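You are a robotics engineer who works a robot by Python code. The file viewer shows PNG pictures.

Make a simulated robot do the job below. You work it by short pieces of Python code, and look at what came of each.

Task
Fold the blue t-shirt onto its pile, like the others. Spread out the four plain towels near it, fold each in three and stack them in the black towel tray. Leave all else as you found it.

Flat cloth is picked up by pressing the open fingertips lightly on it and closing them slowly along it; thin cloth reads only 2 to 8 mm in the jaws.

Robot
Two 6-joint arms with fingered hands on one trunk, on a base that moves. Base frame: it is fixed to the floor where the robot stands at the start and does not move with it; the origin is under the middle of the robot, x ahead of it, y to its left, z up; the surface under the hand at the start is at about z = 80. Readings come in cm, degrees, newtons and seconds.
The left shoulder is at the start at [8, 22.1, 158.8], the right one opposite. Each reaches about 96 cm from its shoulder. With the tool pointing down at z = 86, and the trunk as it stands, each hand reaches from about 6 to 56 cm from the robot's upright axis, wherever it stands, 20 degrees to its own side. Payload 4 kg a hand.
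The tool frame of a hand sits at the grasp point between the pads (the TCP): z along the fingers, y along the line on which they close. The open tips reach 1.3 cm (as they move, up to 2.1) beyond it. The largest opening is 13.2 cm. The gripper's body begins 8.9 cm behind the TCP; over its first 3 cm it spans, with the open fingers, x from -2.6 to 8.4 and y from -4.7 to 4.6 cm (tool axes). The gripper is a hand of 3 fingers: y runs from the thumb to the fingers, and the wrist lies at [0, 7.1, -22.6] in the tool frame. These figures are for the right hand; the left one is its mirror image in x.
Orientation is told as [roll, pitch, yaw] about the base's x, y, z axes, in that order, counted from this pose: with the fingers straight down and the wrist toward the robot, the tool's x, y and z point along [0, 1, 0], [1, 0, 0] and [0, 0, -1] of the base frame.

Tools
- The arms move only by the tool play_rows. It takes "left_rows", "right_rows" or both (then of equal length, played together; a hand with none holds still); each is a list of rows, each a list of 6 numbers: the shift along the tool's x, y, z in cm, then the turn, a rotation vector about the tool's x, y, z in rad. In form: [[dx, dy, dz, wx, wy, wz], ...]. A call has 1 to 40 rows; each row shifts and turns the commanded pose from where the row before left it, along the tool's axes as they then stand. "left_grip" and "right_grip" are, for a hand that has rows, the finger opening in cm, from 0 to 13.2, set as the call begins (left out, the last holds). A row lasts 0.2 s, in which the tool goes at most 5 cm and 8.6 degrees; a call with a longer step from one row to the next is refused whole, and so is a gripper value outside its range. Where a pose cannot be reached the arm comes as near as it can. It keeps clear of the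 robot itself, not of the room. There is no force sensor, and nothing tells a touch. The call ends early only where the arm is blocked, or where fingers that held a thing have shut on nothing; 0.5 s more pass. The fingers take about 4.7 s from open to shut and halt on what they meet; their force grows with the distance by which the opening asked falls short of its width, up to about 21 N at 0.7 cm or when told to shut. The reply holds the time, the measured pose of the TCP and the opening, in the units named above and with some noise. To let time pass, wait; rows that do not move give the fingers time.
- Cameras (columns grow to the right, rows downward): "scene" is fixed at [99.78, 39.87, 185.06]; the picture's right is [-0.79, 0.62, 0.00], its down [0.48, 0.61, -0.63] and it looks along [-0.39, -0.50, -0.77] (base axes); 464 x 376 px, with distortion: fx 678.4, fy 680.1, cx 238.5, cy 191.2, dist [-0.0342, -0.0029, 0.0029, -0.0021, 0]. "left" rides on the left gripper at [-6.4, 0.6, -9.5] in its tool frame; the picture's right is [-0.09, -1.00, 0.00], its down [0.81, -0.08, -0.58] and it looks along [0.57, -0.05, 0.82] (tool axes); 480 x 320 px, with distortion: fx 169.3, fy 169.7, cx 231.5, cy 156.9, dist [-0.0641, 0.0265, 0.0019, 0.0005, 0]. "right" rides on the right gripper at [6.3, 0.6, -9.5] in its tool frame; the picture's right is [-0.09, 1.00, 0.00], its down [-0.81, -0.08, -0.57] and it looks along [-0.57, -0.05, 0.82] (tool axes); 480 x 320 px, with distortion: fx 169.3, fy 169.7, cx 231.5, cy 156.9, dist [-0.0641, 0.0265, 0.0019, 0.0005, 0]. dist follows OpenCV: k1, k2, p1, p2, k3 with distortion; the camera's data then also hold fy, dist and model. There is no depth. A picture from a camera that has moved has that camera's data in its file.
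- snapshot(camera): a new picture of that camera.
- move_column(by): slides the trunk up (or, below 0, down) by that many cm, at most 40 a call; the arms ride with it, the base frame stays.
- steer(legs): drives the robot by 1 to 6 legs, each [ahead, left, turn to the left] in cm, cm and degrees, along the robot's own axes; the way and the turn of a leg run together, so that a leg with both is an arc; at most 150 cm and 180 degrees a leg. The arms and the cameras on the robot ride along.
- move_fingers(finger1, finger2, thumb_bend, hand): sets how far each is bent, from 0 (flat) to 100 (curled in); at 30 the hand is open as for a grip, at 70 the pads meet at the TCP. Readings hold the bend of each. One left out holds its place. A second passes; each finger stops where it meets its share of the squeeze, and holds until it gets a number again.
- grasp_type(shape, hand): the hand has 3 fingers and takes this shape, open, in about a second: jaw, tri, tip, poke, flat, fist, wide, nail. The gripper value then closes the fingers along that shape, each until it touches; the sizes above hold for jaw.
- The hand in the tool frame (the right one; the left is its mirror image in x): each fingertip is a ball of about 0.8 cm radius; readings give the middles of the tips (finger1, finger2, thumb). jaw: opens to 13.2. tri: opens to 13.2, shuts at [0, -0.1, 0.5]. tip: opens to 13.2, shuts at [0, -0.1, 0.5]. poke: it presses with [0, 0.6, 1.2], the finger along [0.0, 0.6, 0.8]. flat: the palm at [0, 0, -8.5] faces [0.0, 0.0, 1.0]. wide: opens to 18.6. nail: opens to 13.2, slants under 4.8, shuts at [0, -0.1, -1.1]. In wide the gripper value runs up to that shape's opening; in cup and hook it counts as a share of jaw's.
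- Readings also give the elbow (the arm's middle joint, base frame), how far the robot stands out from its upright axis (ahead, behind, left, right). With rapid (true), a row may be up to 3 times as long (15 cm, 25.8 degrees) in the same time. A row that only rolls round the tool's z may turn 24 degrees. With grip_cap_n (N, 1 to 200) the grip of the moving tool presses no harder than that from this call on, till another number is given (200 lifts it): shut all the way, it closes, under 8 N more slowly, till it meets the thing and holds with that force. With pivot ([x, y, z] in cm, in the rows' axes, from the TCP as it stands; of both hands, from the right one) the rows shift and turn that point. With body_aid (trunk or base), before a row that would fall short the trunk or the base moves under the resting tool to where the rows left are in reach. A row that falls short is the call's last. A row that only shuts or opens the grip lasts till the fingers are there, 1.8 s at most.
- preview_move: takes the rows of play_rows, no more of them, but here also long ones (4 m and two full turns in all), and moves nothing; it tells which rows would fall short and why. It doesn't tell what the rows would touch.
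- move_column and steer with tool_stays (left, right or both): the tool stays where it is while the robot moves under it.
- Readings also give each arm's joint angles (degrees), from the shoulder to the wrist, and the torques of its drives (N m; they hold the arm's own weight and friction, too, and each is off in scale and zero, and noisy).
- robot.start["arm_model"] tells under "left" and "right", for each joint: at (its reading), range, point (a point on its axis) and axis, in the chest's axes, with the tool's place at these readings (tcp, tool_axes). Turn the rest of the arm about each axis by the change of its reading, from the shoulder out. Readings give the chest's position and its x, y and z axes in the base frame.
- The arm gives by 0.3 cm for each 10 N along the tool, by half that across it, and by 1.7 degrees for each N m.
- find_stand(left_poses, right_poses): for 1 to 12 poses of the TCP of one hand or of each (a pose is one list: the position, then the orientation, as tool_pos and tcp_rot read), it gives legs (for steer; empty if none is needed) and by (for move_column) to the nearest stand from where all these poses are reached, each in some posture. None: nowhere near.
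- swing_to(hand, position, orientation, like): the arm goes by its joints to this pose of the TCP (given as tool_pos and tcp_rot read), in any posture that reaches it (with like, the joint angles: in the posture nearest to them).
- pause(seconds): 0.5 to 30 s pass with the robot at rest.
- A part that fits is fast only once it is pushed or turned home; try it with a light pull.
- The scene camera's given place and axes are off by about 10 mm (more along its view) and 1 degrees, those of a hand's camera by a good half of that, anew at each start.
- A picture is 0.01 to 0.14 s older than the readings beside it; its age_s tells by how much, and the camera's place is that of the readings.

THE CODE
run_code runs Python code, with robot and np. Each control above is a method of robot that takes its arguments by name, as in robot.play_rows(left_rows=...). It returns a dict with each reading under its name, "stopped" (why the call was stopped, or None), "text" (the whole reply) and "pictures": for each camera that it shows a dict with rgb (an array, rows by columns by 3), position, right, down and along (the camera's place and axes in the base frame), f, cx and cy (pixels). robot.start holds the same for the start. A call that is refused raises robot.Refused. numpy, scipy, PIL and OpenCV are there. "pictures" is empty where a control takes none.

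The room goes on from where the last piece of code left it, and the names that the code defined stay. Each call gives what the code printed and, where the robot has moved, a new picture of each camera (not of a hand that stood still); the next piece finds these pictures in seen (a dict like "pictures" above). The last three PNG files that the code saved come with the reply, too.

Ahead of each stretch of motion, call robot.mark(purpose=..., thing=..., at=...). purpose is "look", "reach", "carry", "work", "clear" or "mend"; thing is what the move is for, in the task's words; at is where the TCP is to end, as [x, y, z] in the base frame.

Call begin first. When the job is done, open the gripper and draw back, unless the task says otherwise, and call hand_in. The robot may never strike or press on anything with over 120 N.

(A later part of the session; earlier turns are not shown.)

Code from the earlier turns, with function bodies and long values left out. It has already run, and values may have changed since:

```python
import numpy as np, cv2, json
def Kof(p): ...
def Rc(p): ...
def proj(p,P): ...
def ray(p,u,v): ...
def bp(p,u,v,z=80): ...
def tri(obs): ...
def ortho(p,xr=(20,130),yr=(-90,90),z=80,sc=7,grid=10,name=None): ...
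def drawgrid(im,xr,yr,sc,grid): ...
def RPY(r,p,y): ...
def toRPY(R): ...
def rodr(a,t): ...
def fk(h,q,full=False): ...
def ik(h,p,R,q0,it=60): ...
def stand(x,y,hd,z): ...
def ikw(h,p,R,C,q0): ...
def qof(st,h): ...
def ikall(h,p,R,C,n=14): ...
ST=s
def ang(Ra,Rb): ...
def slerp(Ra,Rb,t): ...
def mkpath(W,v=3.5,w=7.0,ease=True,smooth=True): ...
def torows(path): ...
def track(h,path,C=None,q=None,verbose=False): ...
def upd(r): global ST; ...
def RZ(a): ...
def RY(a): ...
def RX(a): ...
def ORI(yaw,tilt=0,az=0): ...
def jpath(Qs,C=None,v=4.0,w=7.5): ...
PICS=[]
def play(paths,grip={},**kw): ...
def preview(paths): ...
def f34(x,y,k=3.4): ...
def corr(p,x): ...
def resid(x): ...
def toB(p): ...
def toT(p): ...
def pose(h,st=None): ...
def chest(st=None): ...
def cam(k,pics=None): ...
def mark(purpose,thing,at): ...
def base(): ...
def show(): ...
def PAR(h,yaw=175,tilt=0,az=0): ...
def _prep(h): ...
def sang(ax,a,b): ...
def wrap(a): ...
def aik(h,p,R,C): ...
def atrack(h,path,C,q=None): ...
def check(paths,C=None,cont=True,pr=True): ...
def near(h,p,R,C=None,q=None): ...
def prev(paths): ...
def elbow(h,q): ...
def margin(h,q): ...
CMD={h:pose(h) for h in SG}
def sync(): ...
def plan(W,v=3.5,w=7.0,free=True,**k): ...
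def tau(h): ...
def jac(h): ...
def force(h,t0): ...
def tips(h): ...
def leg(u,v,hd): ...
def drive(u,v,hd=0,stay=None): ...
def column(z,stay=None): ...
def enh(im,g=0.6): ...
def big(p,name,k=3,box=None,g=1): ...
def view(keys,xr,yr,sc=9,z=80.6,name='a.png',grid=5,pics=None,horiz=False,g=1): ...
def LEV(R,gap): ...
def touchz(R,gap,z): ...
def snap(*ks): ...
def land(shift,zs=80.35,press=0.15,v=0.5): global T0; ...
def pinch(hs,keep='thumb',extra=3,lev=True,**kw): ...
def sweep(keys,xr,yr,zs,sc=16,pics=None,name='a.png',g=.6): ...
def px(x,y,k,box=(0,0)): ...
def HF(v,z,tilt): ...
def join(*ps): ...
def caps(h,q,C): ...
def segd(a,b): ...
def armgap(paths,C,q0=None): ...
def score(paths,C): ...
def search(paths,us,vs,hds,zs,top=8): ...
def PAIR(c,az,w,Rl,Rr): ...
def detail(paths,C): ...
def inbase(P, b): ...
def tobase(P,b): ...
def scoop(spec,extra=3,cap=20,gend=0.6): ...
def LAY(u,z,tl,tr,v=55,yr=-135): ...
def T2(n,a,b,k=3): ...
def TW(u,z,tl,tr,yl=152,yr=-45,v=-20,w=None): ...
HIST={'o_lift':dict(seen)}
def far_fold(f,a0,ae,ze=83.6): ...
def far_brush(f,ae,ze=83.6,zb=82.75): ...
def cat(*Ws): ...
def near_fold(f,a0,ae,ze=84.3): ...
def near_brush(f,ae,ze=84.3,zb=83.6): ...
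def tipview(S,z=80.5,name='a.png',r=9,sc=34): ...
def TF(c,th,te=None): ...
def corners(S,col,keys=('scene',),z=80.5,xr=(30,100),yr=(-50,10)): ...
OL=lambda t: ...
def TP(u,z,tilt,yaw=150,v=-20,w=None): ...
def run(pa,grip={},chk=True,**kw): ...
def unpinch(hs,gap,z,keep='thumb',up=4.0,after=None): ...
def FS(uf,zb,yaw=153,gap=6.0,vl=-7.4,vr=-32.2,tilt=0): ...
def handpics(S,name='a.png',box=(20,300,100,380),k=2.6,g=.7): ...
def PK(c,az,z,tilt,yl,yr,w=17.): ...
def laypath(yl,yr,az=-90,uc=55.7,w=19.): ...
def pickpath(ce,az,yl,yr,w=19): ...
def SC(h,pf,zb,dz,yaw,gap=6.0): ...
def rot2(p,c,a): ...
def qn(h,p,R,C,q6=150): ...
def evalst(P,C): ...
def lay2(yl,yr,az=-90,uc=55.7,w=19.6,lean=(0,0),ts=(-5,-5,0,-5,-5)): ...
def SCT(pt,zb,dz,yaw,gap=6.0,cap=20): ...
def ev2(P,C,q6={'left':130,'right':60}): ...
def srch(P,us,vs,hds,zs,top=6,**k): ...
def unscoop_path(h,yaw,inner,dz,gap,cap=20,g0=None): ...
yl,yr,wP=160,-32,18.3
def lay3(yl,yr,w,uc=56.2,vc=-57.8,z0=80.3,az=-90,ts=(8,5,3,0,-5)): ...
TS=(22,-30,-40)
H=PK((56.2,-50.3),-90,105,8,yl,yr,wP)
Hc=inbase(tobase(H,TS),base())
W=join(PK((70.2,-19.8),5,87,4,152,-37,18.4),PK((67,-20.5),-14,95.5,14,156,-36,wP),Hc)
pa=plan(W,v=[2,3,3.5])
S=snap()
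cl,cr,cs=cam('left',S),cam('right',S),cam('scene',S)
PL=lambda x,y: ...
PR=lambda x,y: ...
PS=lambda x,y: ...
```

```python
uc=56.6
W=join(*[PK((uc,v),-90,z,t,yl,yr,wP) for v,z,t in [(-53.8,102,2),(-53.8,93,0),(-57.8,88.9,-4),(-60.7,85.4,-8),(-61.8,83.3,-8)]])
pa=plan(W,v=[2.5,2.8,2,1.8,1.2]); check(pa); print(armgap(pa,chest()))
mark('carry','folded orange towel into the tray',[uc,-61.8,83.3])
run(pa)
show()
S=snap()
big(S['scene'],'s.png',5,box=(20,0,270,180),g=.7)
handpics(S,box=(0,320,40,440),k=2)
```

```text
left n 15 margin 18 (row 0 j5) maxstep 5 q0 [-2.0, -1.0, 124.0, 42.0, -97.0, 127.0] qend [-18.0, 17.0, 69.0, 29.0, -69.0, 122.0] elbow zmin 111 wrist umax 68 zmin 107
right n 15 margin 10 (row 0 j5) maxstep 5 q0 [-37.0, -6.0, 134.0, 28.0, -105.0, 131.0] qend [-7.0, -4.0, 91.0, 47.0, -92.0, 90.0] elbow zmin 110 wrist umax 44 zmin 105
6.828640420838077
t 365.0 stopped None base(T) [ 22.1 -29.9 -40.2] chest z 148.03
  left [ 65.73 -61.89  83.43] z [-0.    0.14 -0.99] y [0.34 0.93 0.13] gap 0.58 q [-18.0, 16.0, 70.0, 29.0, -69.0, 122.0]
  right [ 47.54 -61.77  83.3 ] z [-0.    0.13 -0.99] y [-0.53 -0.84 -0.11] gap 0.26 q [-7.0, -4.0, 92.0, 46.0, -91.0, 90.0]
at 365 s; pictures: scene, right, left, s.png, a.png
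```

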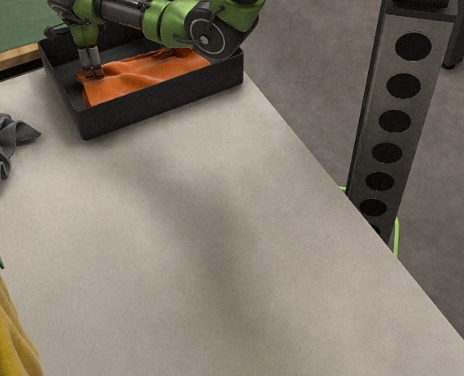

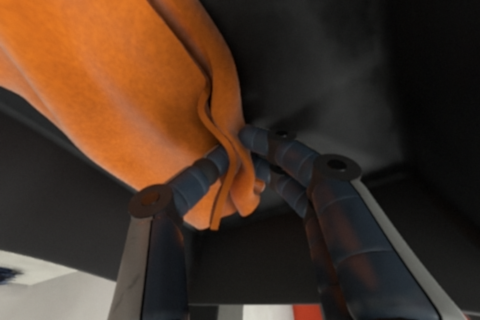

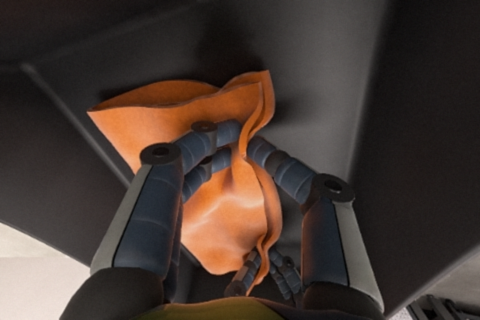

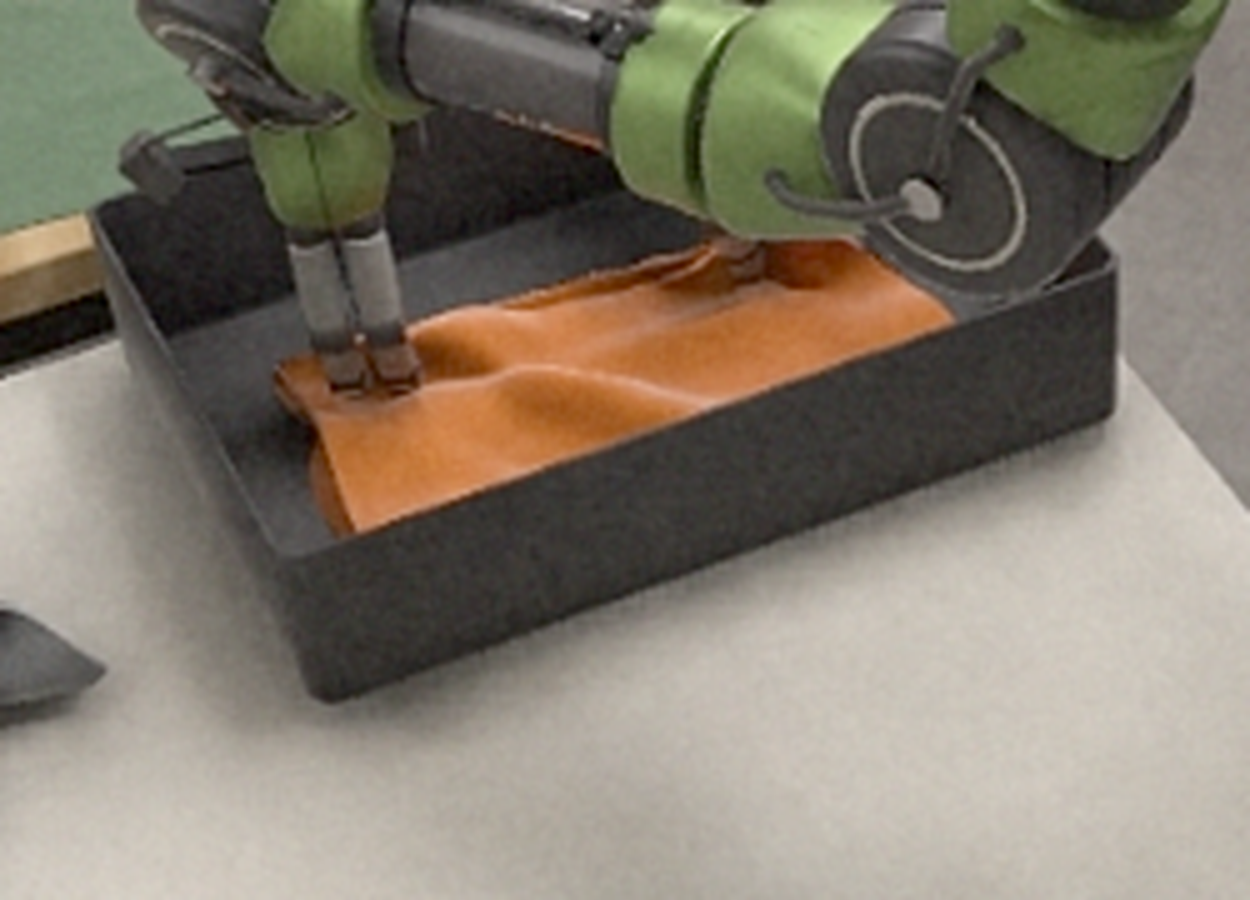

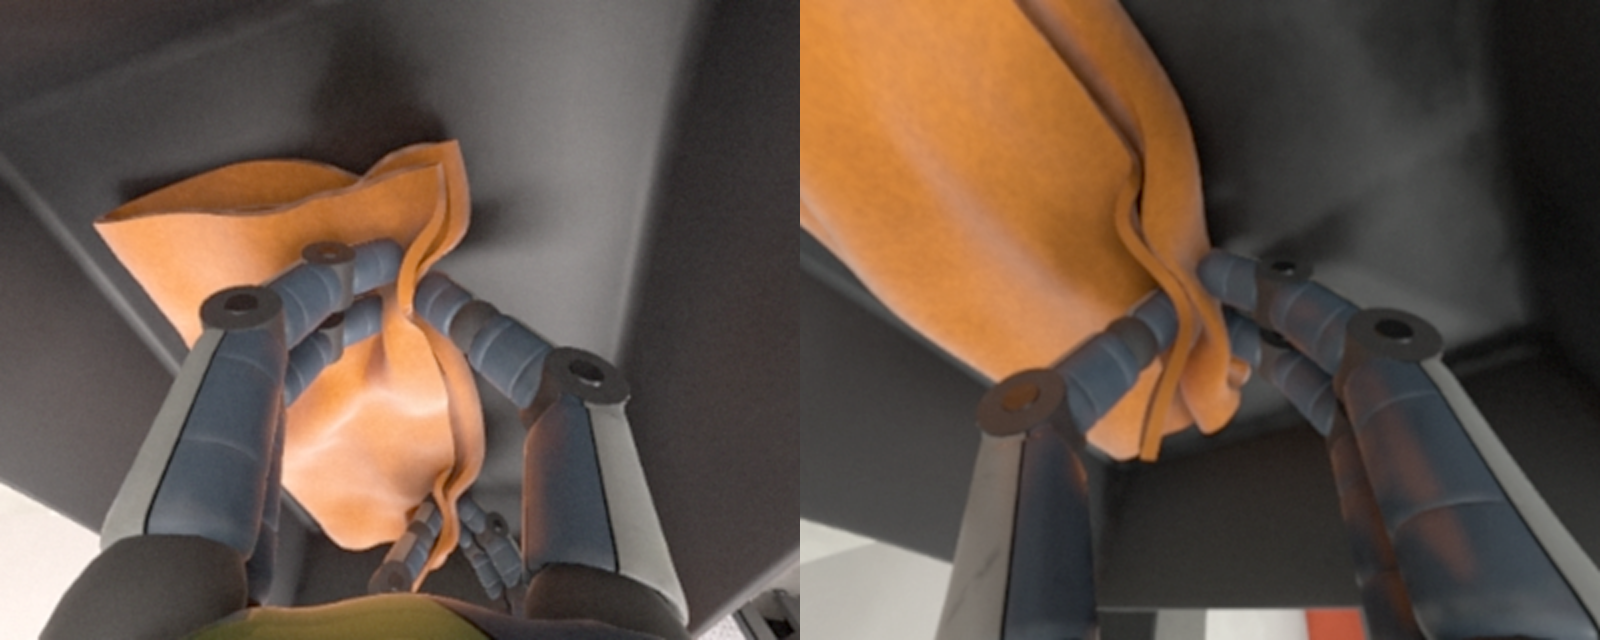

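```python
def release(spec,shift,upz=14,ups=(0,0),dz=0.6,cap=10):
    """spec: hand->(yaw,inner,gap,zb of inner tip); the inner tip stays (after shift), the outer one runs outward; then straight up"""
    N=max(int(np.ceil((spec[h][2]-ST[h+'_finger_gap'])/0.56)) for h in spec)+1; pa={}
    for h,(yaw,inner,gap,zb) in spec.items():
        g0=ST[h+'_finger_gap']; p,R=CMD[h]; az=yaw if inner=='fingers' else yaw+180
        loc=lambda g:np.array([0,g/2+.8,.55]) if inner=='fingers' else np.array([0,-g/2-.85,.45])
        tip0=p+R@loc(g0); tip1=np.r_[tip0[:2]+shift[h],zb+0.8]; L=[(p,R)]
        for i in range(1,N+1):
            g=min(gap,g0+0.56*(i-0.5)); t=min(cap,np.degrees(np.arcsin(min(1,dz/(g+1.65))))); s=min(1,i/3)
            Ri=slerp(R,ORI(yaw,t,az),s); L.append((tip0+(tip1-tip0)*s-Ri@loc(g),Ri))
        p,R=L[-1]
        for s in (0.04,0.14,0.32,0.55,0.78,0.94,1): L.append((p+np.r_[np.array(ups)*s*s,upz*s],R))
        pa[h]=L
    return pa
W={'left':[(CMD['left'][0]+[0.5,0,-0.2],CMD['left'][1])],'right':[(CMD['right'][0]+[-0.5,0,-0.2],CMD['right'][1])]}
mark('work','orange towel: draw it taut in the tray',[uc,-61.8,83.1])
run(plan(W,v=0.5,free=False))
pa=release({'left':(70,'fingers',4.8,82.1),'right':(-122,'thumb',5.5,82.1)},{'left':(0.3,0),'right':(-0.3,0)},upz=15,ups=(0,5))
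check(pa)
print({h:min(p[1] for p,R in pa[h]).round(1) for h in pa})
mark('clear','orange towel',pa['left'][-1][0]*.5+pa['right'][-1][0]*.5)
run(pa,{'left':4.8,'right':5.5})
show()
S=snap()
big(S['scene'],'s.png',5,box=(20,0,270,180),g=.7)
handpics(S,box=(0,320,40,440),k=2)
view(['left','right'],(33,79),(-75,-42),sc=18,z=82,pics=S,name='b.png',g=.8,horiz=True)
```

```text
left n 18 margin 25 (row 18 j5) maxstep 8 q0 [-17.0, 17.0, 68.0, 29.0, -68.0, 121.0] qend [-15.0, 11.0, 101.0, 28.0, -90.0, 131.0] elbow zmin 112 wrist umax 69 zmin 106
right n 18 margin 11 (row 18 j5) maxstep 6 q0 [-7.0, -4.0, 91.0, 47.0, -92.0, 90.0] qend [-11.0, -10.0, 122.0, 46.0, -104.0, 108.0] elbow zmin 110 wrist umax 43 zmin 104
{'left': np.float64(-63.8), 'right': np.float64(-64.0)}
t 370.1 stopped None base(T) [ 22.1 -29.9 -40.2] chest z 148.02
  left [ 65.82 -58.72  98.13] z [ 0.03  0.09 -1.  ] y [0.34 0.94 0.09] gap 4.82 q [-15.0, 11.0, 102.0, 28.0, -90.0, 131.0]
  right [ 45.28 -58.95  97.98] z [ 0.05  0.07 -1.  ] y [-0.53 -0.85 -0.08] gap 5.47 q [-11.0, -10.0, 123.0, 46.0, -104.0, 108.0]
at 370 s; pictures: scene, right, left, s.png, a.png, b.png
```

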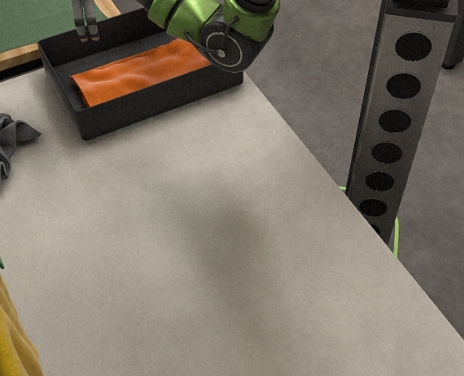

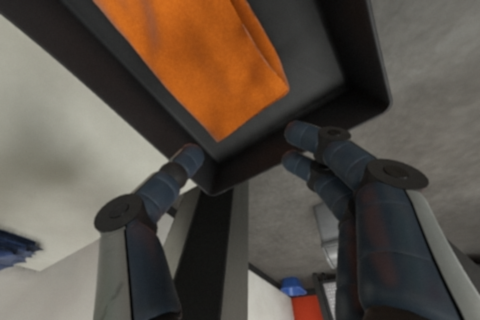

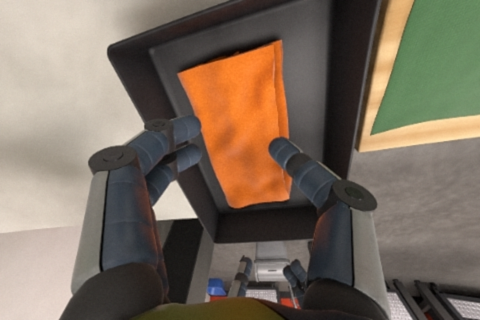

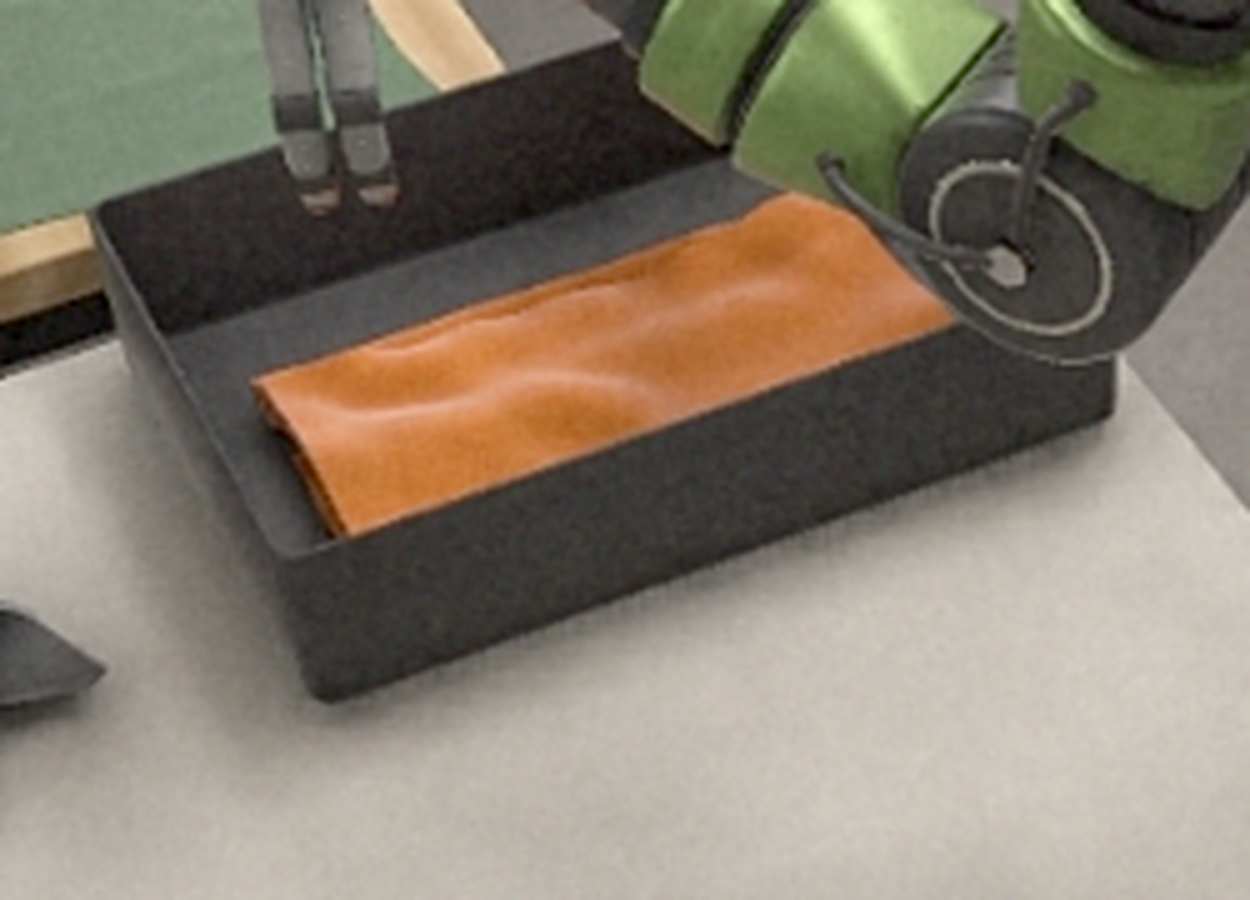

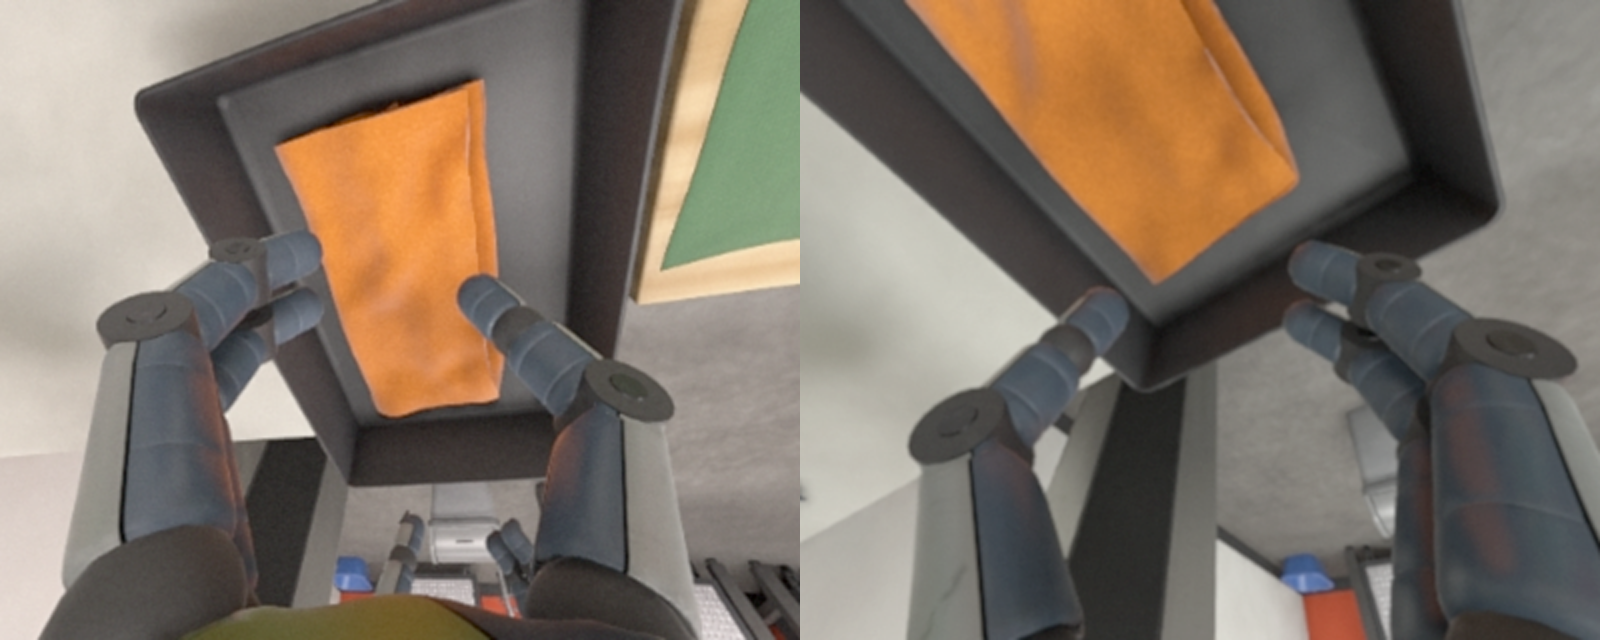

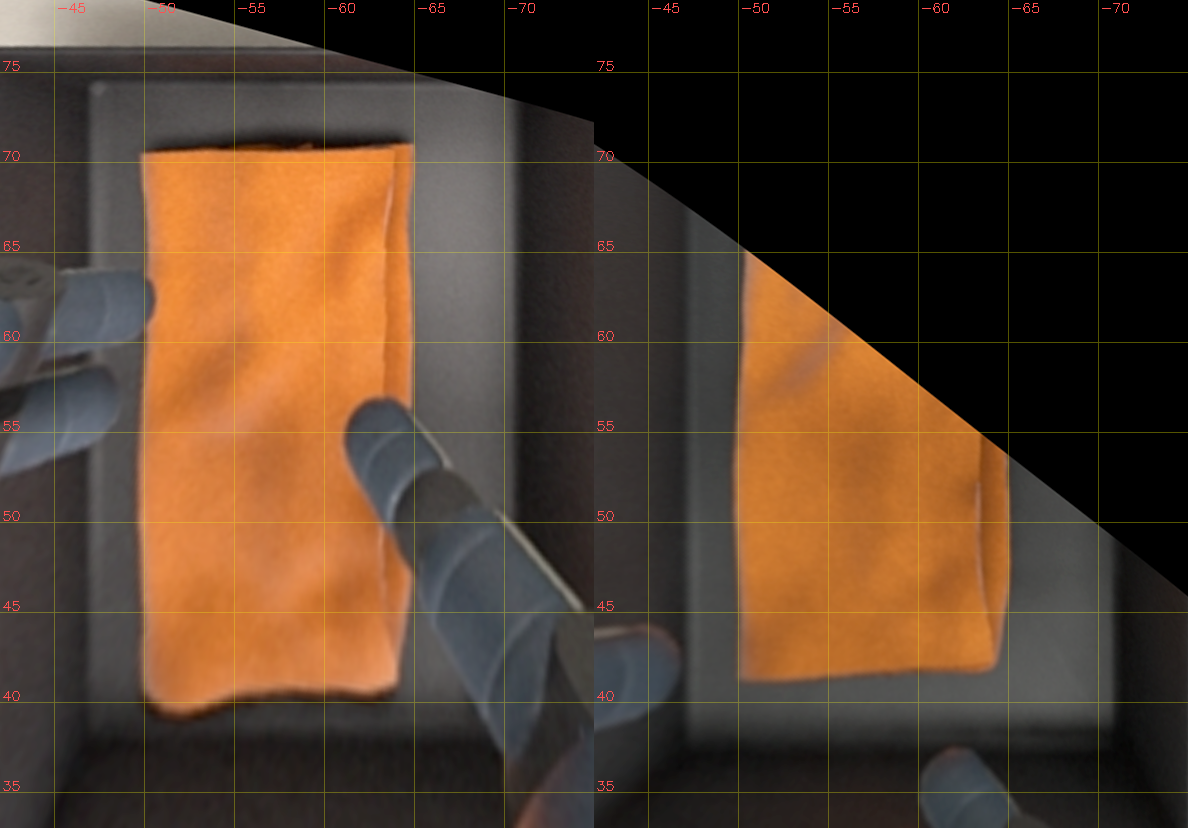

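```python
def avgsnap(k,n=8):
    P=[robot.snapshot(camera=k)['pictures'][k] for i in range(n)]
    q=dict(P[0]); q['rgb']=np.mean([p['rgb'].astype(np.float32) for p in P],0).round().astype(np.uint8); return q
SA={k:avgsnap(k) for k in ('scene','left','right')}
big(SA['scene'],'s.png',14,box=(55,55,135,120),g=.55)
big(SA['left'],'l.png',9,box=(165,25,305,100),g=.6)
big(SA['left'],'l2.png',10,box=(205,150,315,230),g=.6)
```

```text
at 370 s; pictures: s.png, l.png, l2.png
```

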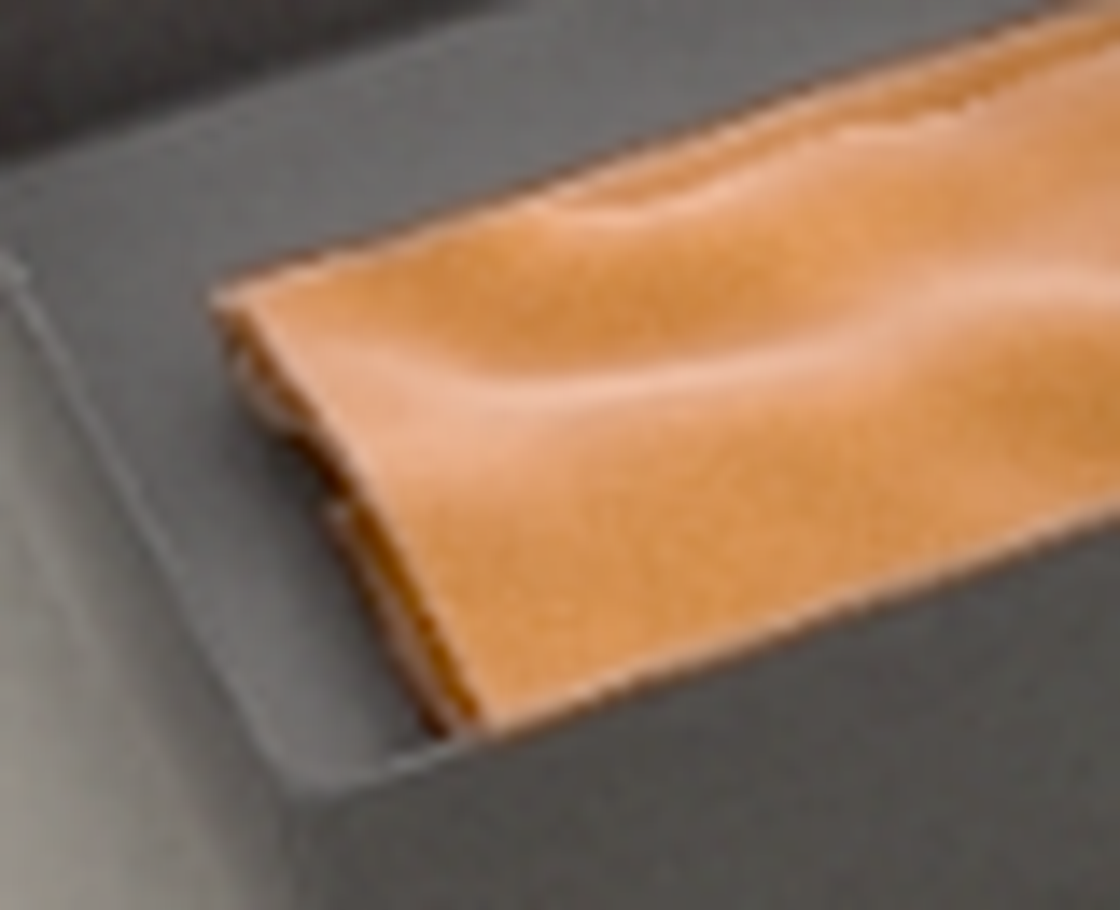

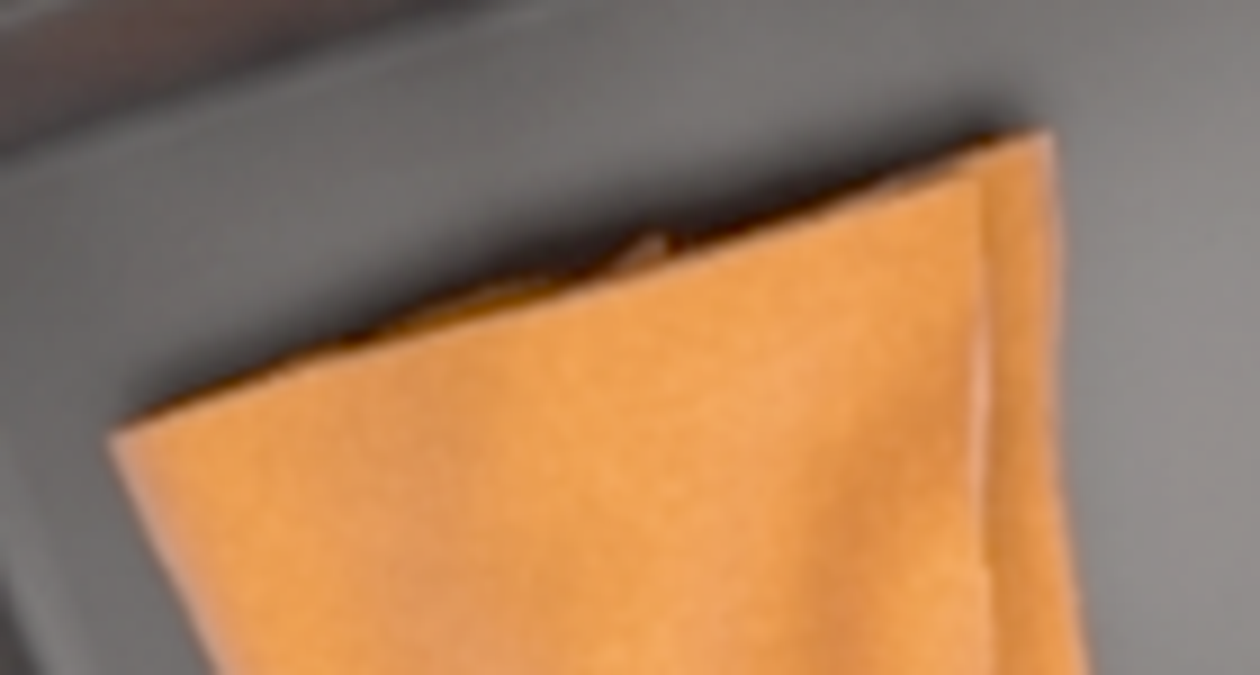

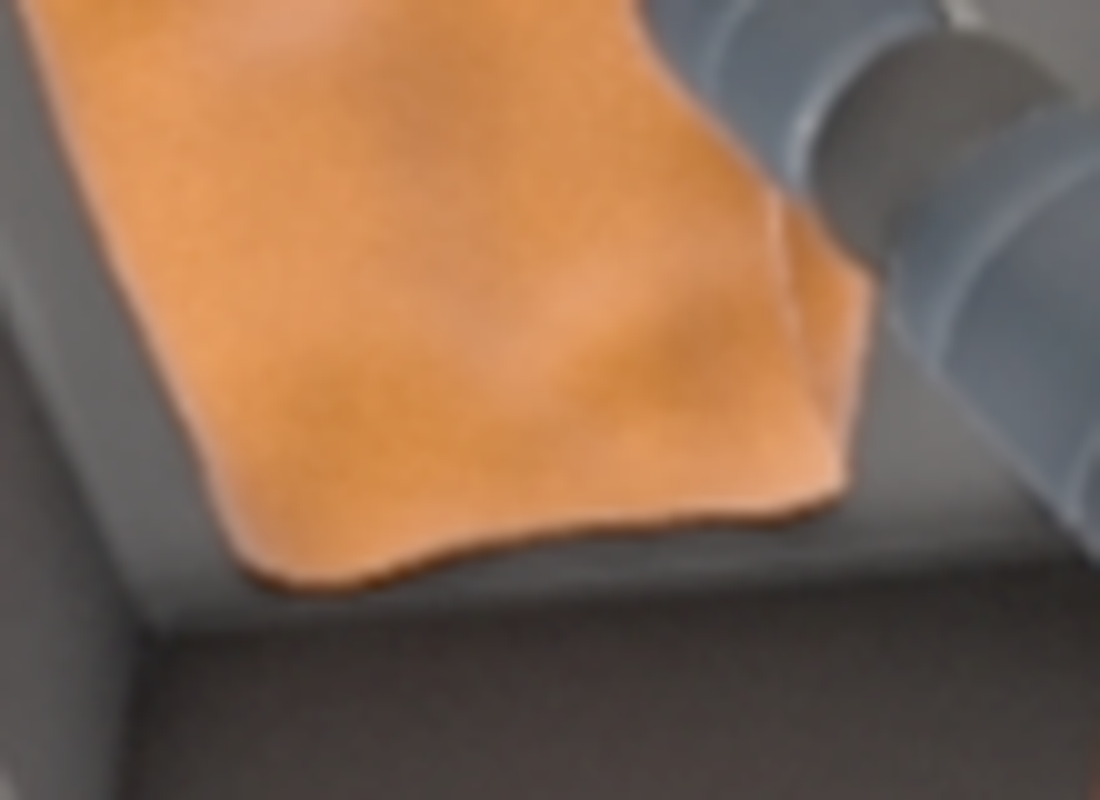

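```python
print(len(PICS),type(HIST),len(HIST))
def bestviews(P,n=6,rad=16,minz=0):
    out=[]
    for i,pc in enumerate(PICS):
        if not pc: continue
        for k in pc:
            if k=='scene': continue
            c=cam(k,pc); pts=np.array(P)+np.array([[0,0,0],[rad,0,0],[-rad,0,0],[0,rad,0],[0,-rad,0]])
            uv=proj(c,pts); ins=((uv[:,0]>5)&(uv[:,0]<475)&(uv[:,1]>5)&(uv[:,1]<315)).sum()
            d=np.array(P)-c['position']; dist=np.linalg.norm(d)
            if ins>=4: out.append((round(float(abs(d[2])/dist/dist**2*1e4),2),i,k,int(ins),c['position'].round(0).tolist(),uv[0].round(0).tolist()))
    out.sort(reverse=True); return out[:n]
for r in bestviews((95,-55,82),12,13): print(r)
big(SA['scene'],'s.png',10,box=(0,95,70,215),g=.6)
```

```text
98 <class 'dict'> 4
at 370 s; pictures: s.png
```

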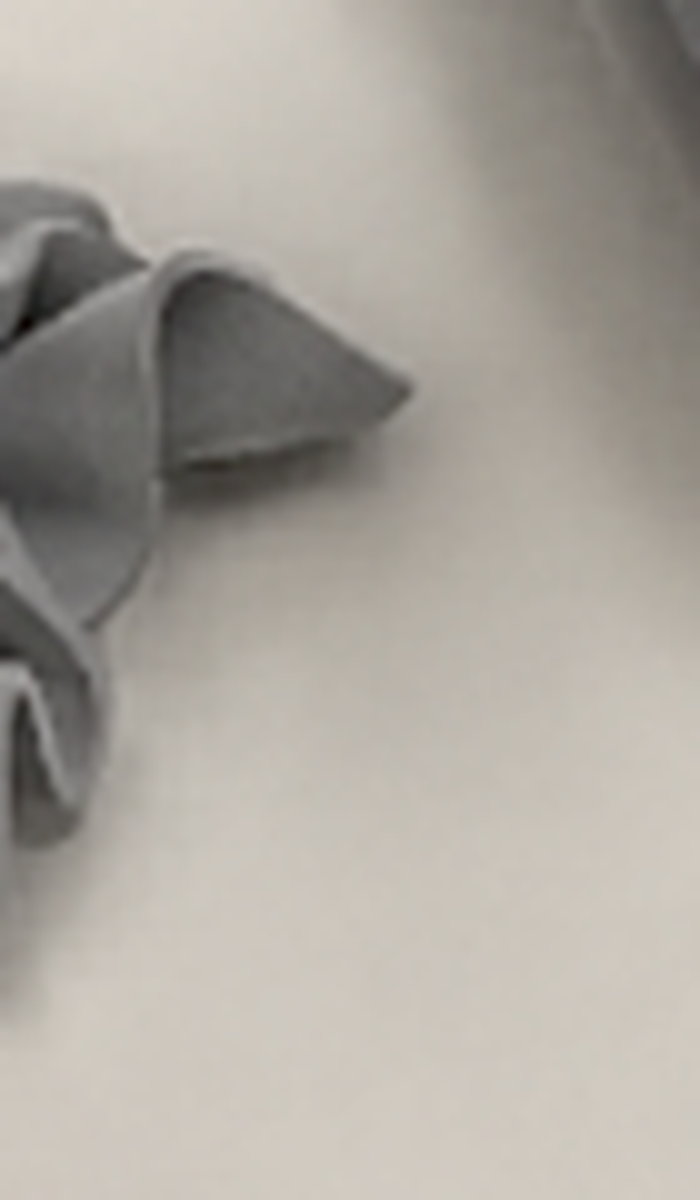

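```python
FM=np.ones((320,480),np.uint8)
cv2.fillPoly(FM,[np.array([(55,320),(88,148),(140,116),(202,113),(205,172),(162,202),(167,290),(303,298),(313,210),(266,150),(285,135),(378,192),(388,320)])],0)
def camat(h,p,R):
    c=cam(h,S); p0,R0=pose(h); q=dict(c)
    q['position']=p+R@(R0.T@(c['position']-p0))
    for a in ('right','down','along'): q[a]=R@(R0.T@c[a])
    return q
def vis(h,p,R,pts):
    uv=proj(camat(h,p,R),pts); ok=(uv[:,0]>2)&(uv[:,0]<477)&(uv[:,1]>2)&(uv[:,1]<317)
    M=FM if h=='left' else FM[:,::-1]
    u=np.clip(uv[:,0],0,479).astype(int); v=np.clip(uv[:,1],0,319).astype(int)
    return (ok&(M[v,u]>0)).mean()
G=np.array([[u,v,83] for u in np.arange(83,106,3) for v in np.arange(-72,-37,3)])
out=[]
for u in (76,80,84,88):
  for v in (-42,-48,-54,-60):
    for z in (98,104):
      for yaw in (70,100,130):
        for tilt in (0,15,30,45):
          for azt in (0,-40):
            R=ORI(yaw,tilt,azt); p=np.array([u,v,z*1.]); s=vis('left',p,R,G)
            if s>0.8:
                q=qn('left',p,R,chest())
                if q is not None and margin('left',q).min()>3: out.append((round(s,2),u,v,z,yaw,tilt,azt))
out.sort(key=lambda r:(-r[0]+0.004*r[5])); print(out[:25])
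```

```text
[(np.float64(0.89), 88, -42, 104, 100, 0, 0), (np.float64(0.89), 88, -42, 104, 100, 0, -40), (np.float64(0.95), 84, -42, 104, 100, 15, 0), (np.float64(0.93), 88, -42, 104, 100, 15, -40), (np.float64(0.92), 88, -42, 104, 100, 15, 0), (np.float64(0.98), 80, -42, 104, 100, 30, 0), (np.float64(0.86), 80, -42, 104, 130, 0, 0), (np.float64(0.86), 80, -42, 104, 130, 0, -40), (np.float64(0.91), 84, -48, 104, 100, 15, 0), (np.float64(0.91), 88, -42, 104, 130, 15, -40), (np.float64(0.97), 76, -42, 104, 100, 30, 0), (np.float64(0.96), 80, -42, 98, 100, 30, 0), (np.float64(0.96), 84, -42, 104, 70, 30, 0), (np.float64(0.96), 84, -42, 104, 70, 30, -40), (np.float64(0.84), 84, -42, 104, 130, 0, 0), (np.float64(0.84), 84, -42, 104, 130, 0, -40), (np.float64(0.96), 84, -48, 104, 70, 30, 0), (np.float64(0.89), 76, -42, 104, 130, 15, 0), (np.float64(0.89), 84, -42, 98, 100, 15, 0), (np.float64(0.89), 88, -48, 104, 100, 15, 0), (np.float64(0.89), 88, -48, 104, 130, 15, -40), (np.float64(0.95), 80, -48, 104, 100, 30, 0), (np.float64(0.95), 84, -42, 104, 130, 30, -40), (np.float64(0.95), 88, -42, 104, 70, 30, 0), (np.float64(1.0), 76, -42, 104, 70, 45, 0)]
at 370 s; pictures: none, as the robot has not moved
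```

```python
W={'left':[(np.array([81,-44.5,102.]),ORI(108,20,0))]}
pa=plan(W,v=4); check(pa)
mark('reach','grey towel',[83,-52,84])
run(pa)
SG1={k:avgsnap(k,6) for k in ('scene','left')}
big(SG1['left'],'l.png',3,g=.7)
view(['left'],(76,110),(-76,-32),sc=26,z=82,pics=SG1,name='b.png',g=.65,grid=5)
```

```text
left n 9 margin 25 (row 0 j5) maxstep 3 q0 [-15.0, 11.0, 101.0, 28.0, -90.0, 131.0] qend [5.0, -1.0, 118.0, 15.0, -70.0, 137.0] elbow zmin 110 wrist umax 71 zmin 121
at 373 s; pictures: scene, left, l.png, b.png
```

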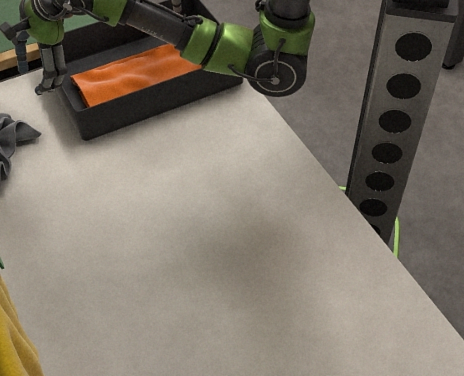

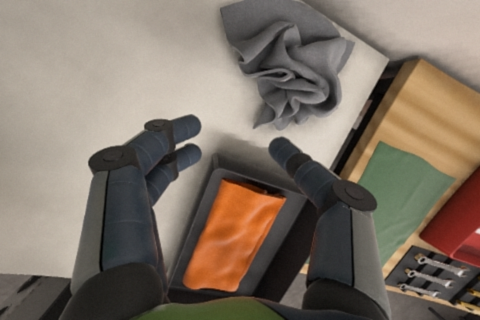

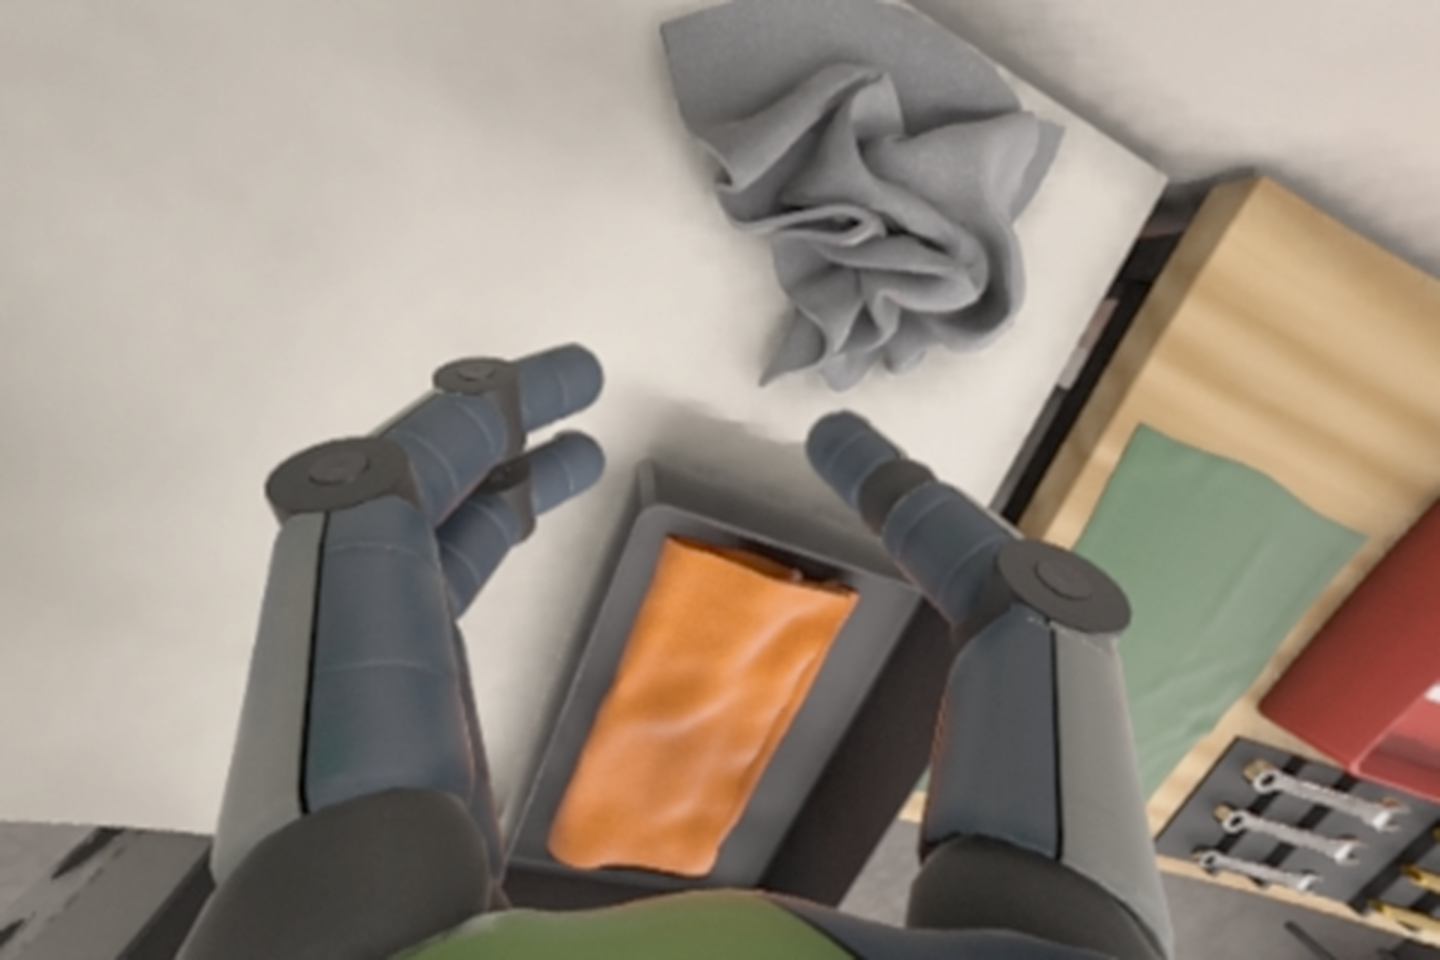

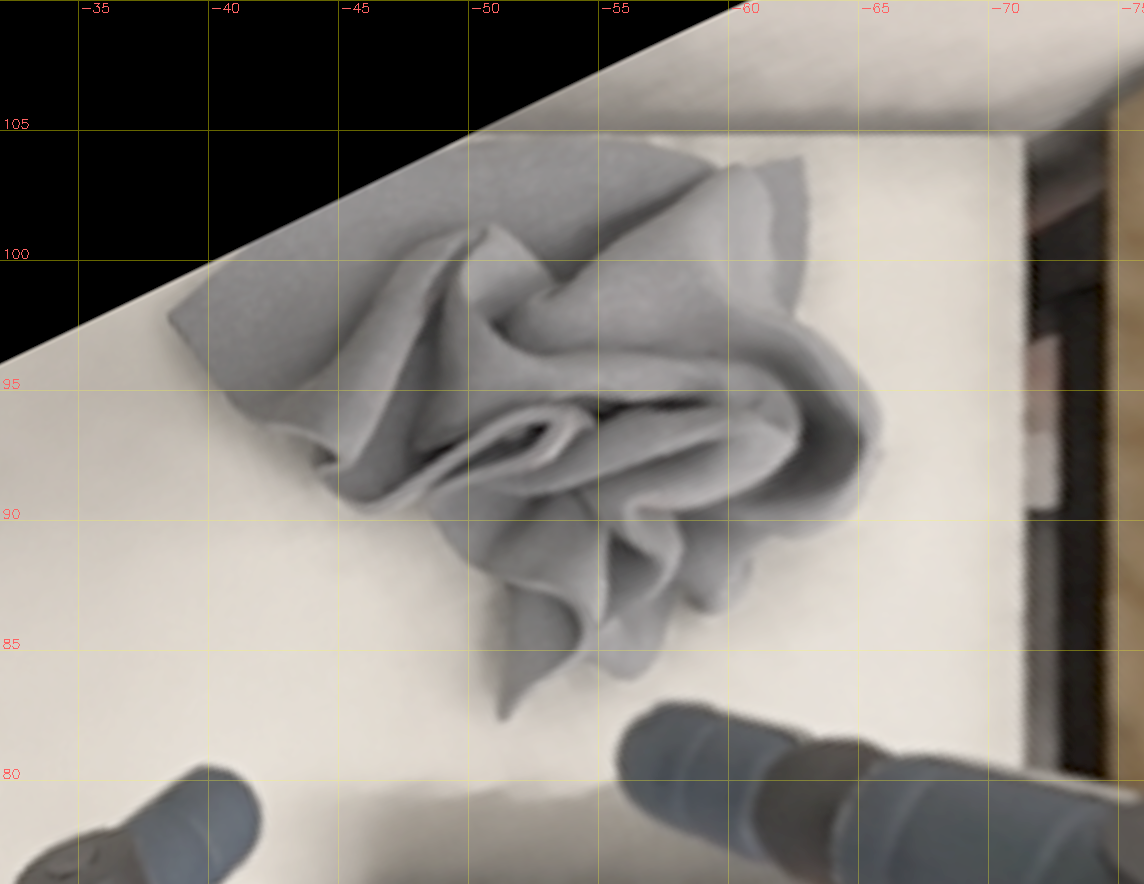

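```python
cl=cam('left',SG1)
for n,xy in [('B',(661,23)),('long',(688,122)),('short',(735,0)),('C',(1064,126))]: print(n,bp(cl,*px(*xy,3),z=80.5).round(1))
yB=130
pB=np.array([99.0,-43.6])
W={'left':[(np.array([92,-44.5,92.]),ORI(122,10,0)),(np.r_[pB,85.5],ORI(yB))]}
pa=plan(W,v=[4,2.5]); check(pa)
mark('reach','grey towel corner',np.r_[pB,81.6])
run(pa,{'left':5.0})
S=snap('left','scene')
tipview(S,r=10)
big(S['left'],'l.png',2.5,g=.7)
```

```text
B [ 98.7 -38.3  80.5]
long [ 94.8 -41.5  80.5]
short [101.5 -41.6  80.5]
C [105.  -63.7  80.5]
left n 10 margin 29 (row 0 j3) maxstep 9 q0 [5.0, -1.0, 118.0, 15.0, -70.0, 136.0] qend [18.0, 32.0, 47.0, 25.0, -46.0, 139.0] elbow zmin 110 wrist umax 94 zmin 108
at 376 s; pictures: scene, left, a.png, l.png
```

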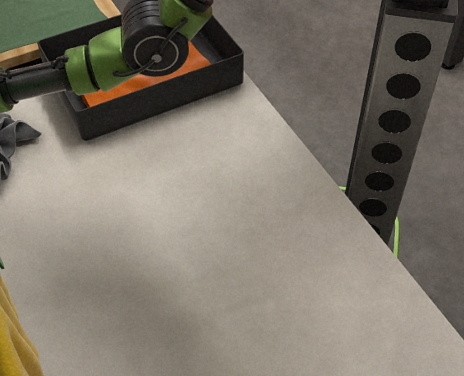

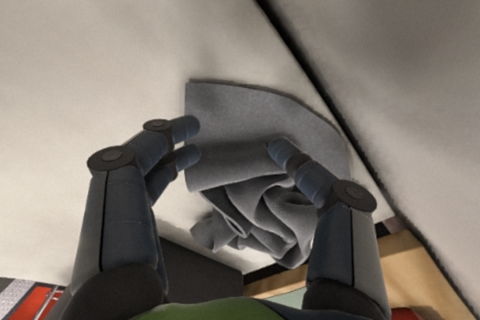

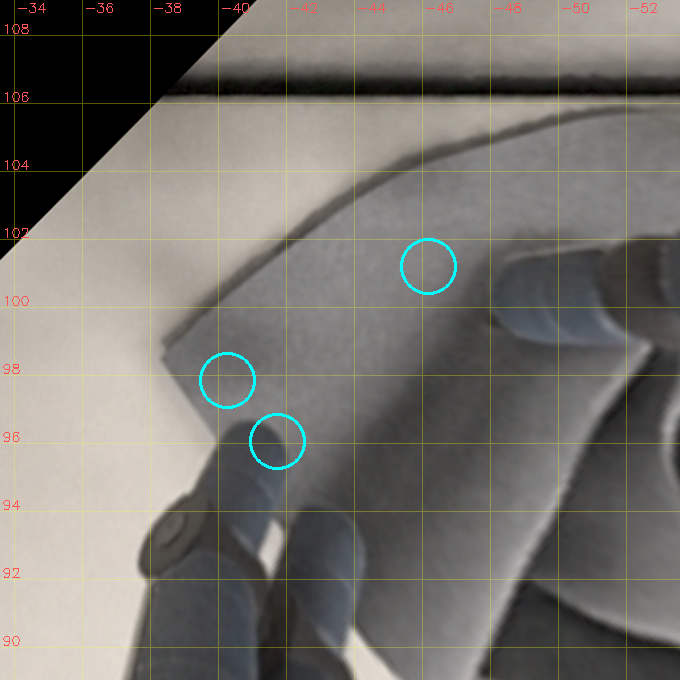

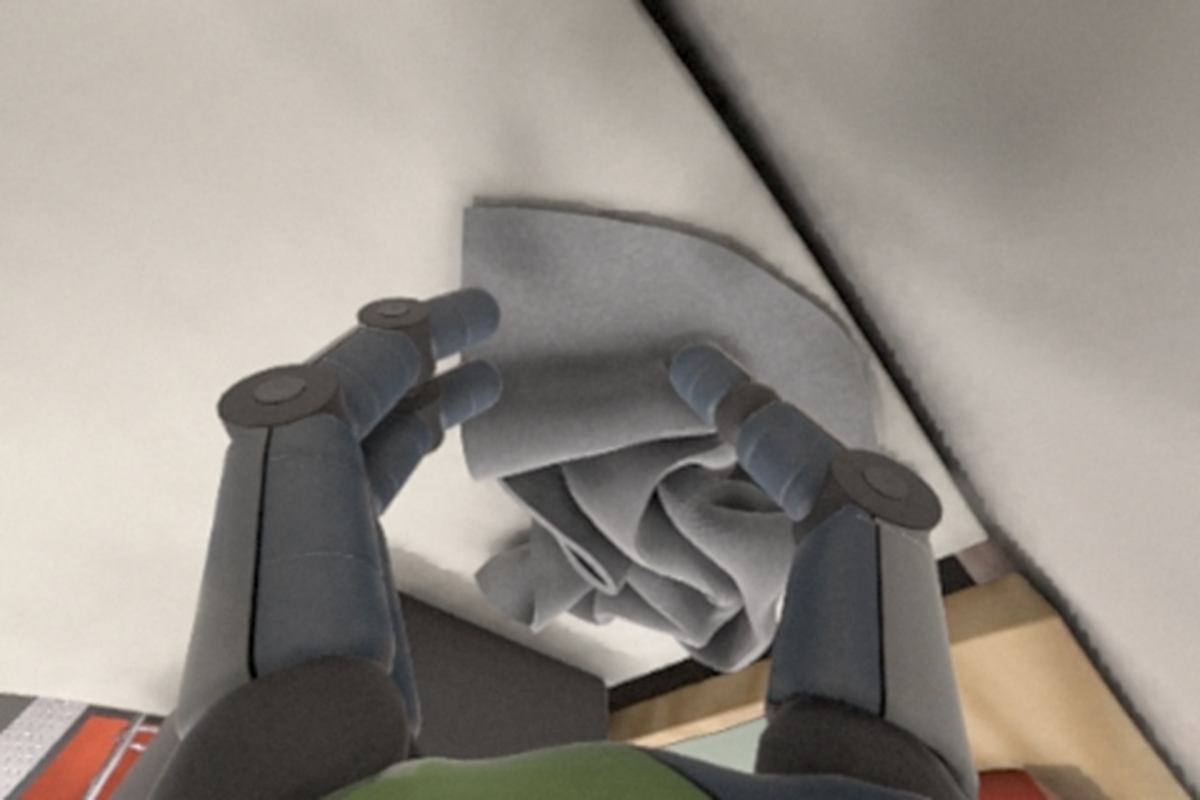

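```python
land({'left':(0.0,-0.15)},zs=80.5,press=0.25)
mark('work','grey towel: pinch the corner',pose('left')[0])
pinch(['left'],keep='thumb')
p,R=CMD['left']
W={'left':[(p+[-3.5,2.5,3.5],R)]}
mark('carry','grey towel: draw it out by its corner',W['left'][0][0])
run(plan(W,v=1.5,free=False))
S=snap('left','scene')
big(S['left'],'l.png',2.5,g=.7)
```

```text
left cmd [ 99.02 -43.75  81.59] meas [ 99.1  -43.83  81.74] F [-0.9 -1.   0.9] tips z [81.21 81.33 81.33]
left gap 0.0 bend [70.0, 70.0, 70.0] pos [100.35 -45.37  81.83] F [ 4.1 -3.7 -5.2]
at 382 s; pictures: scene, left, l.png
```

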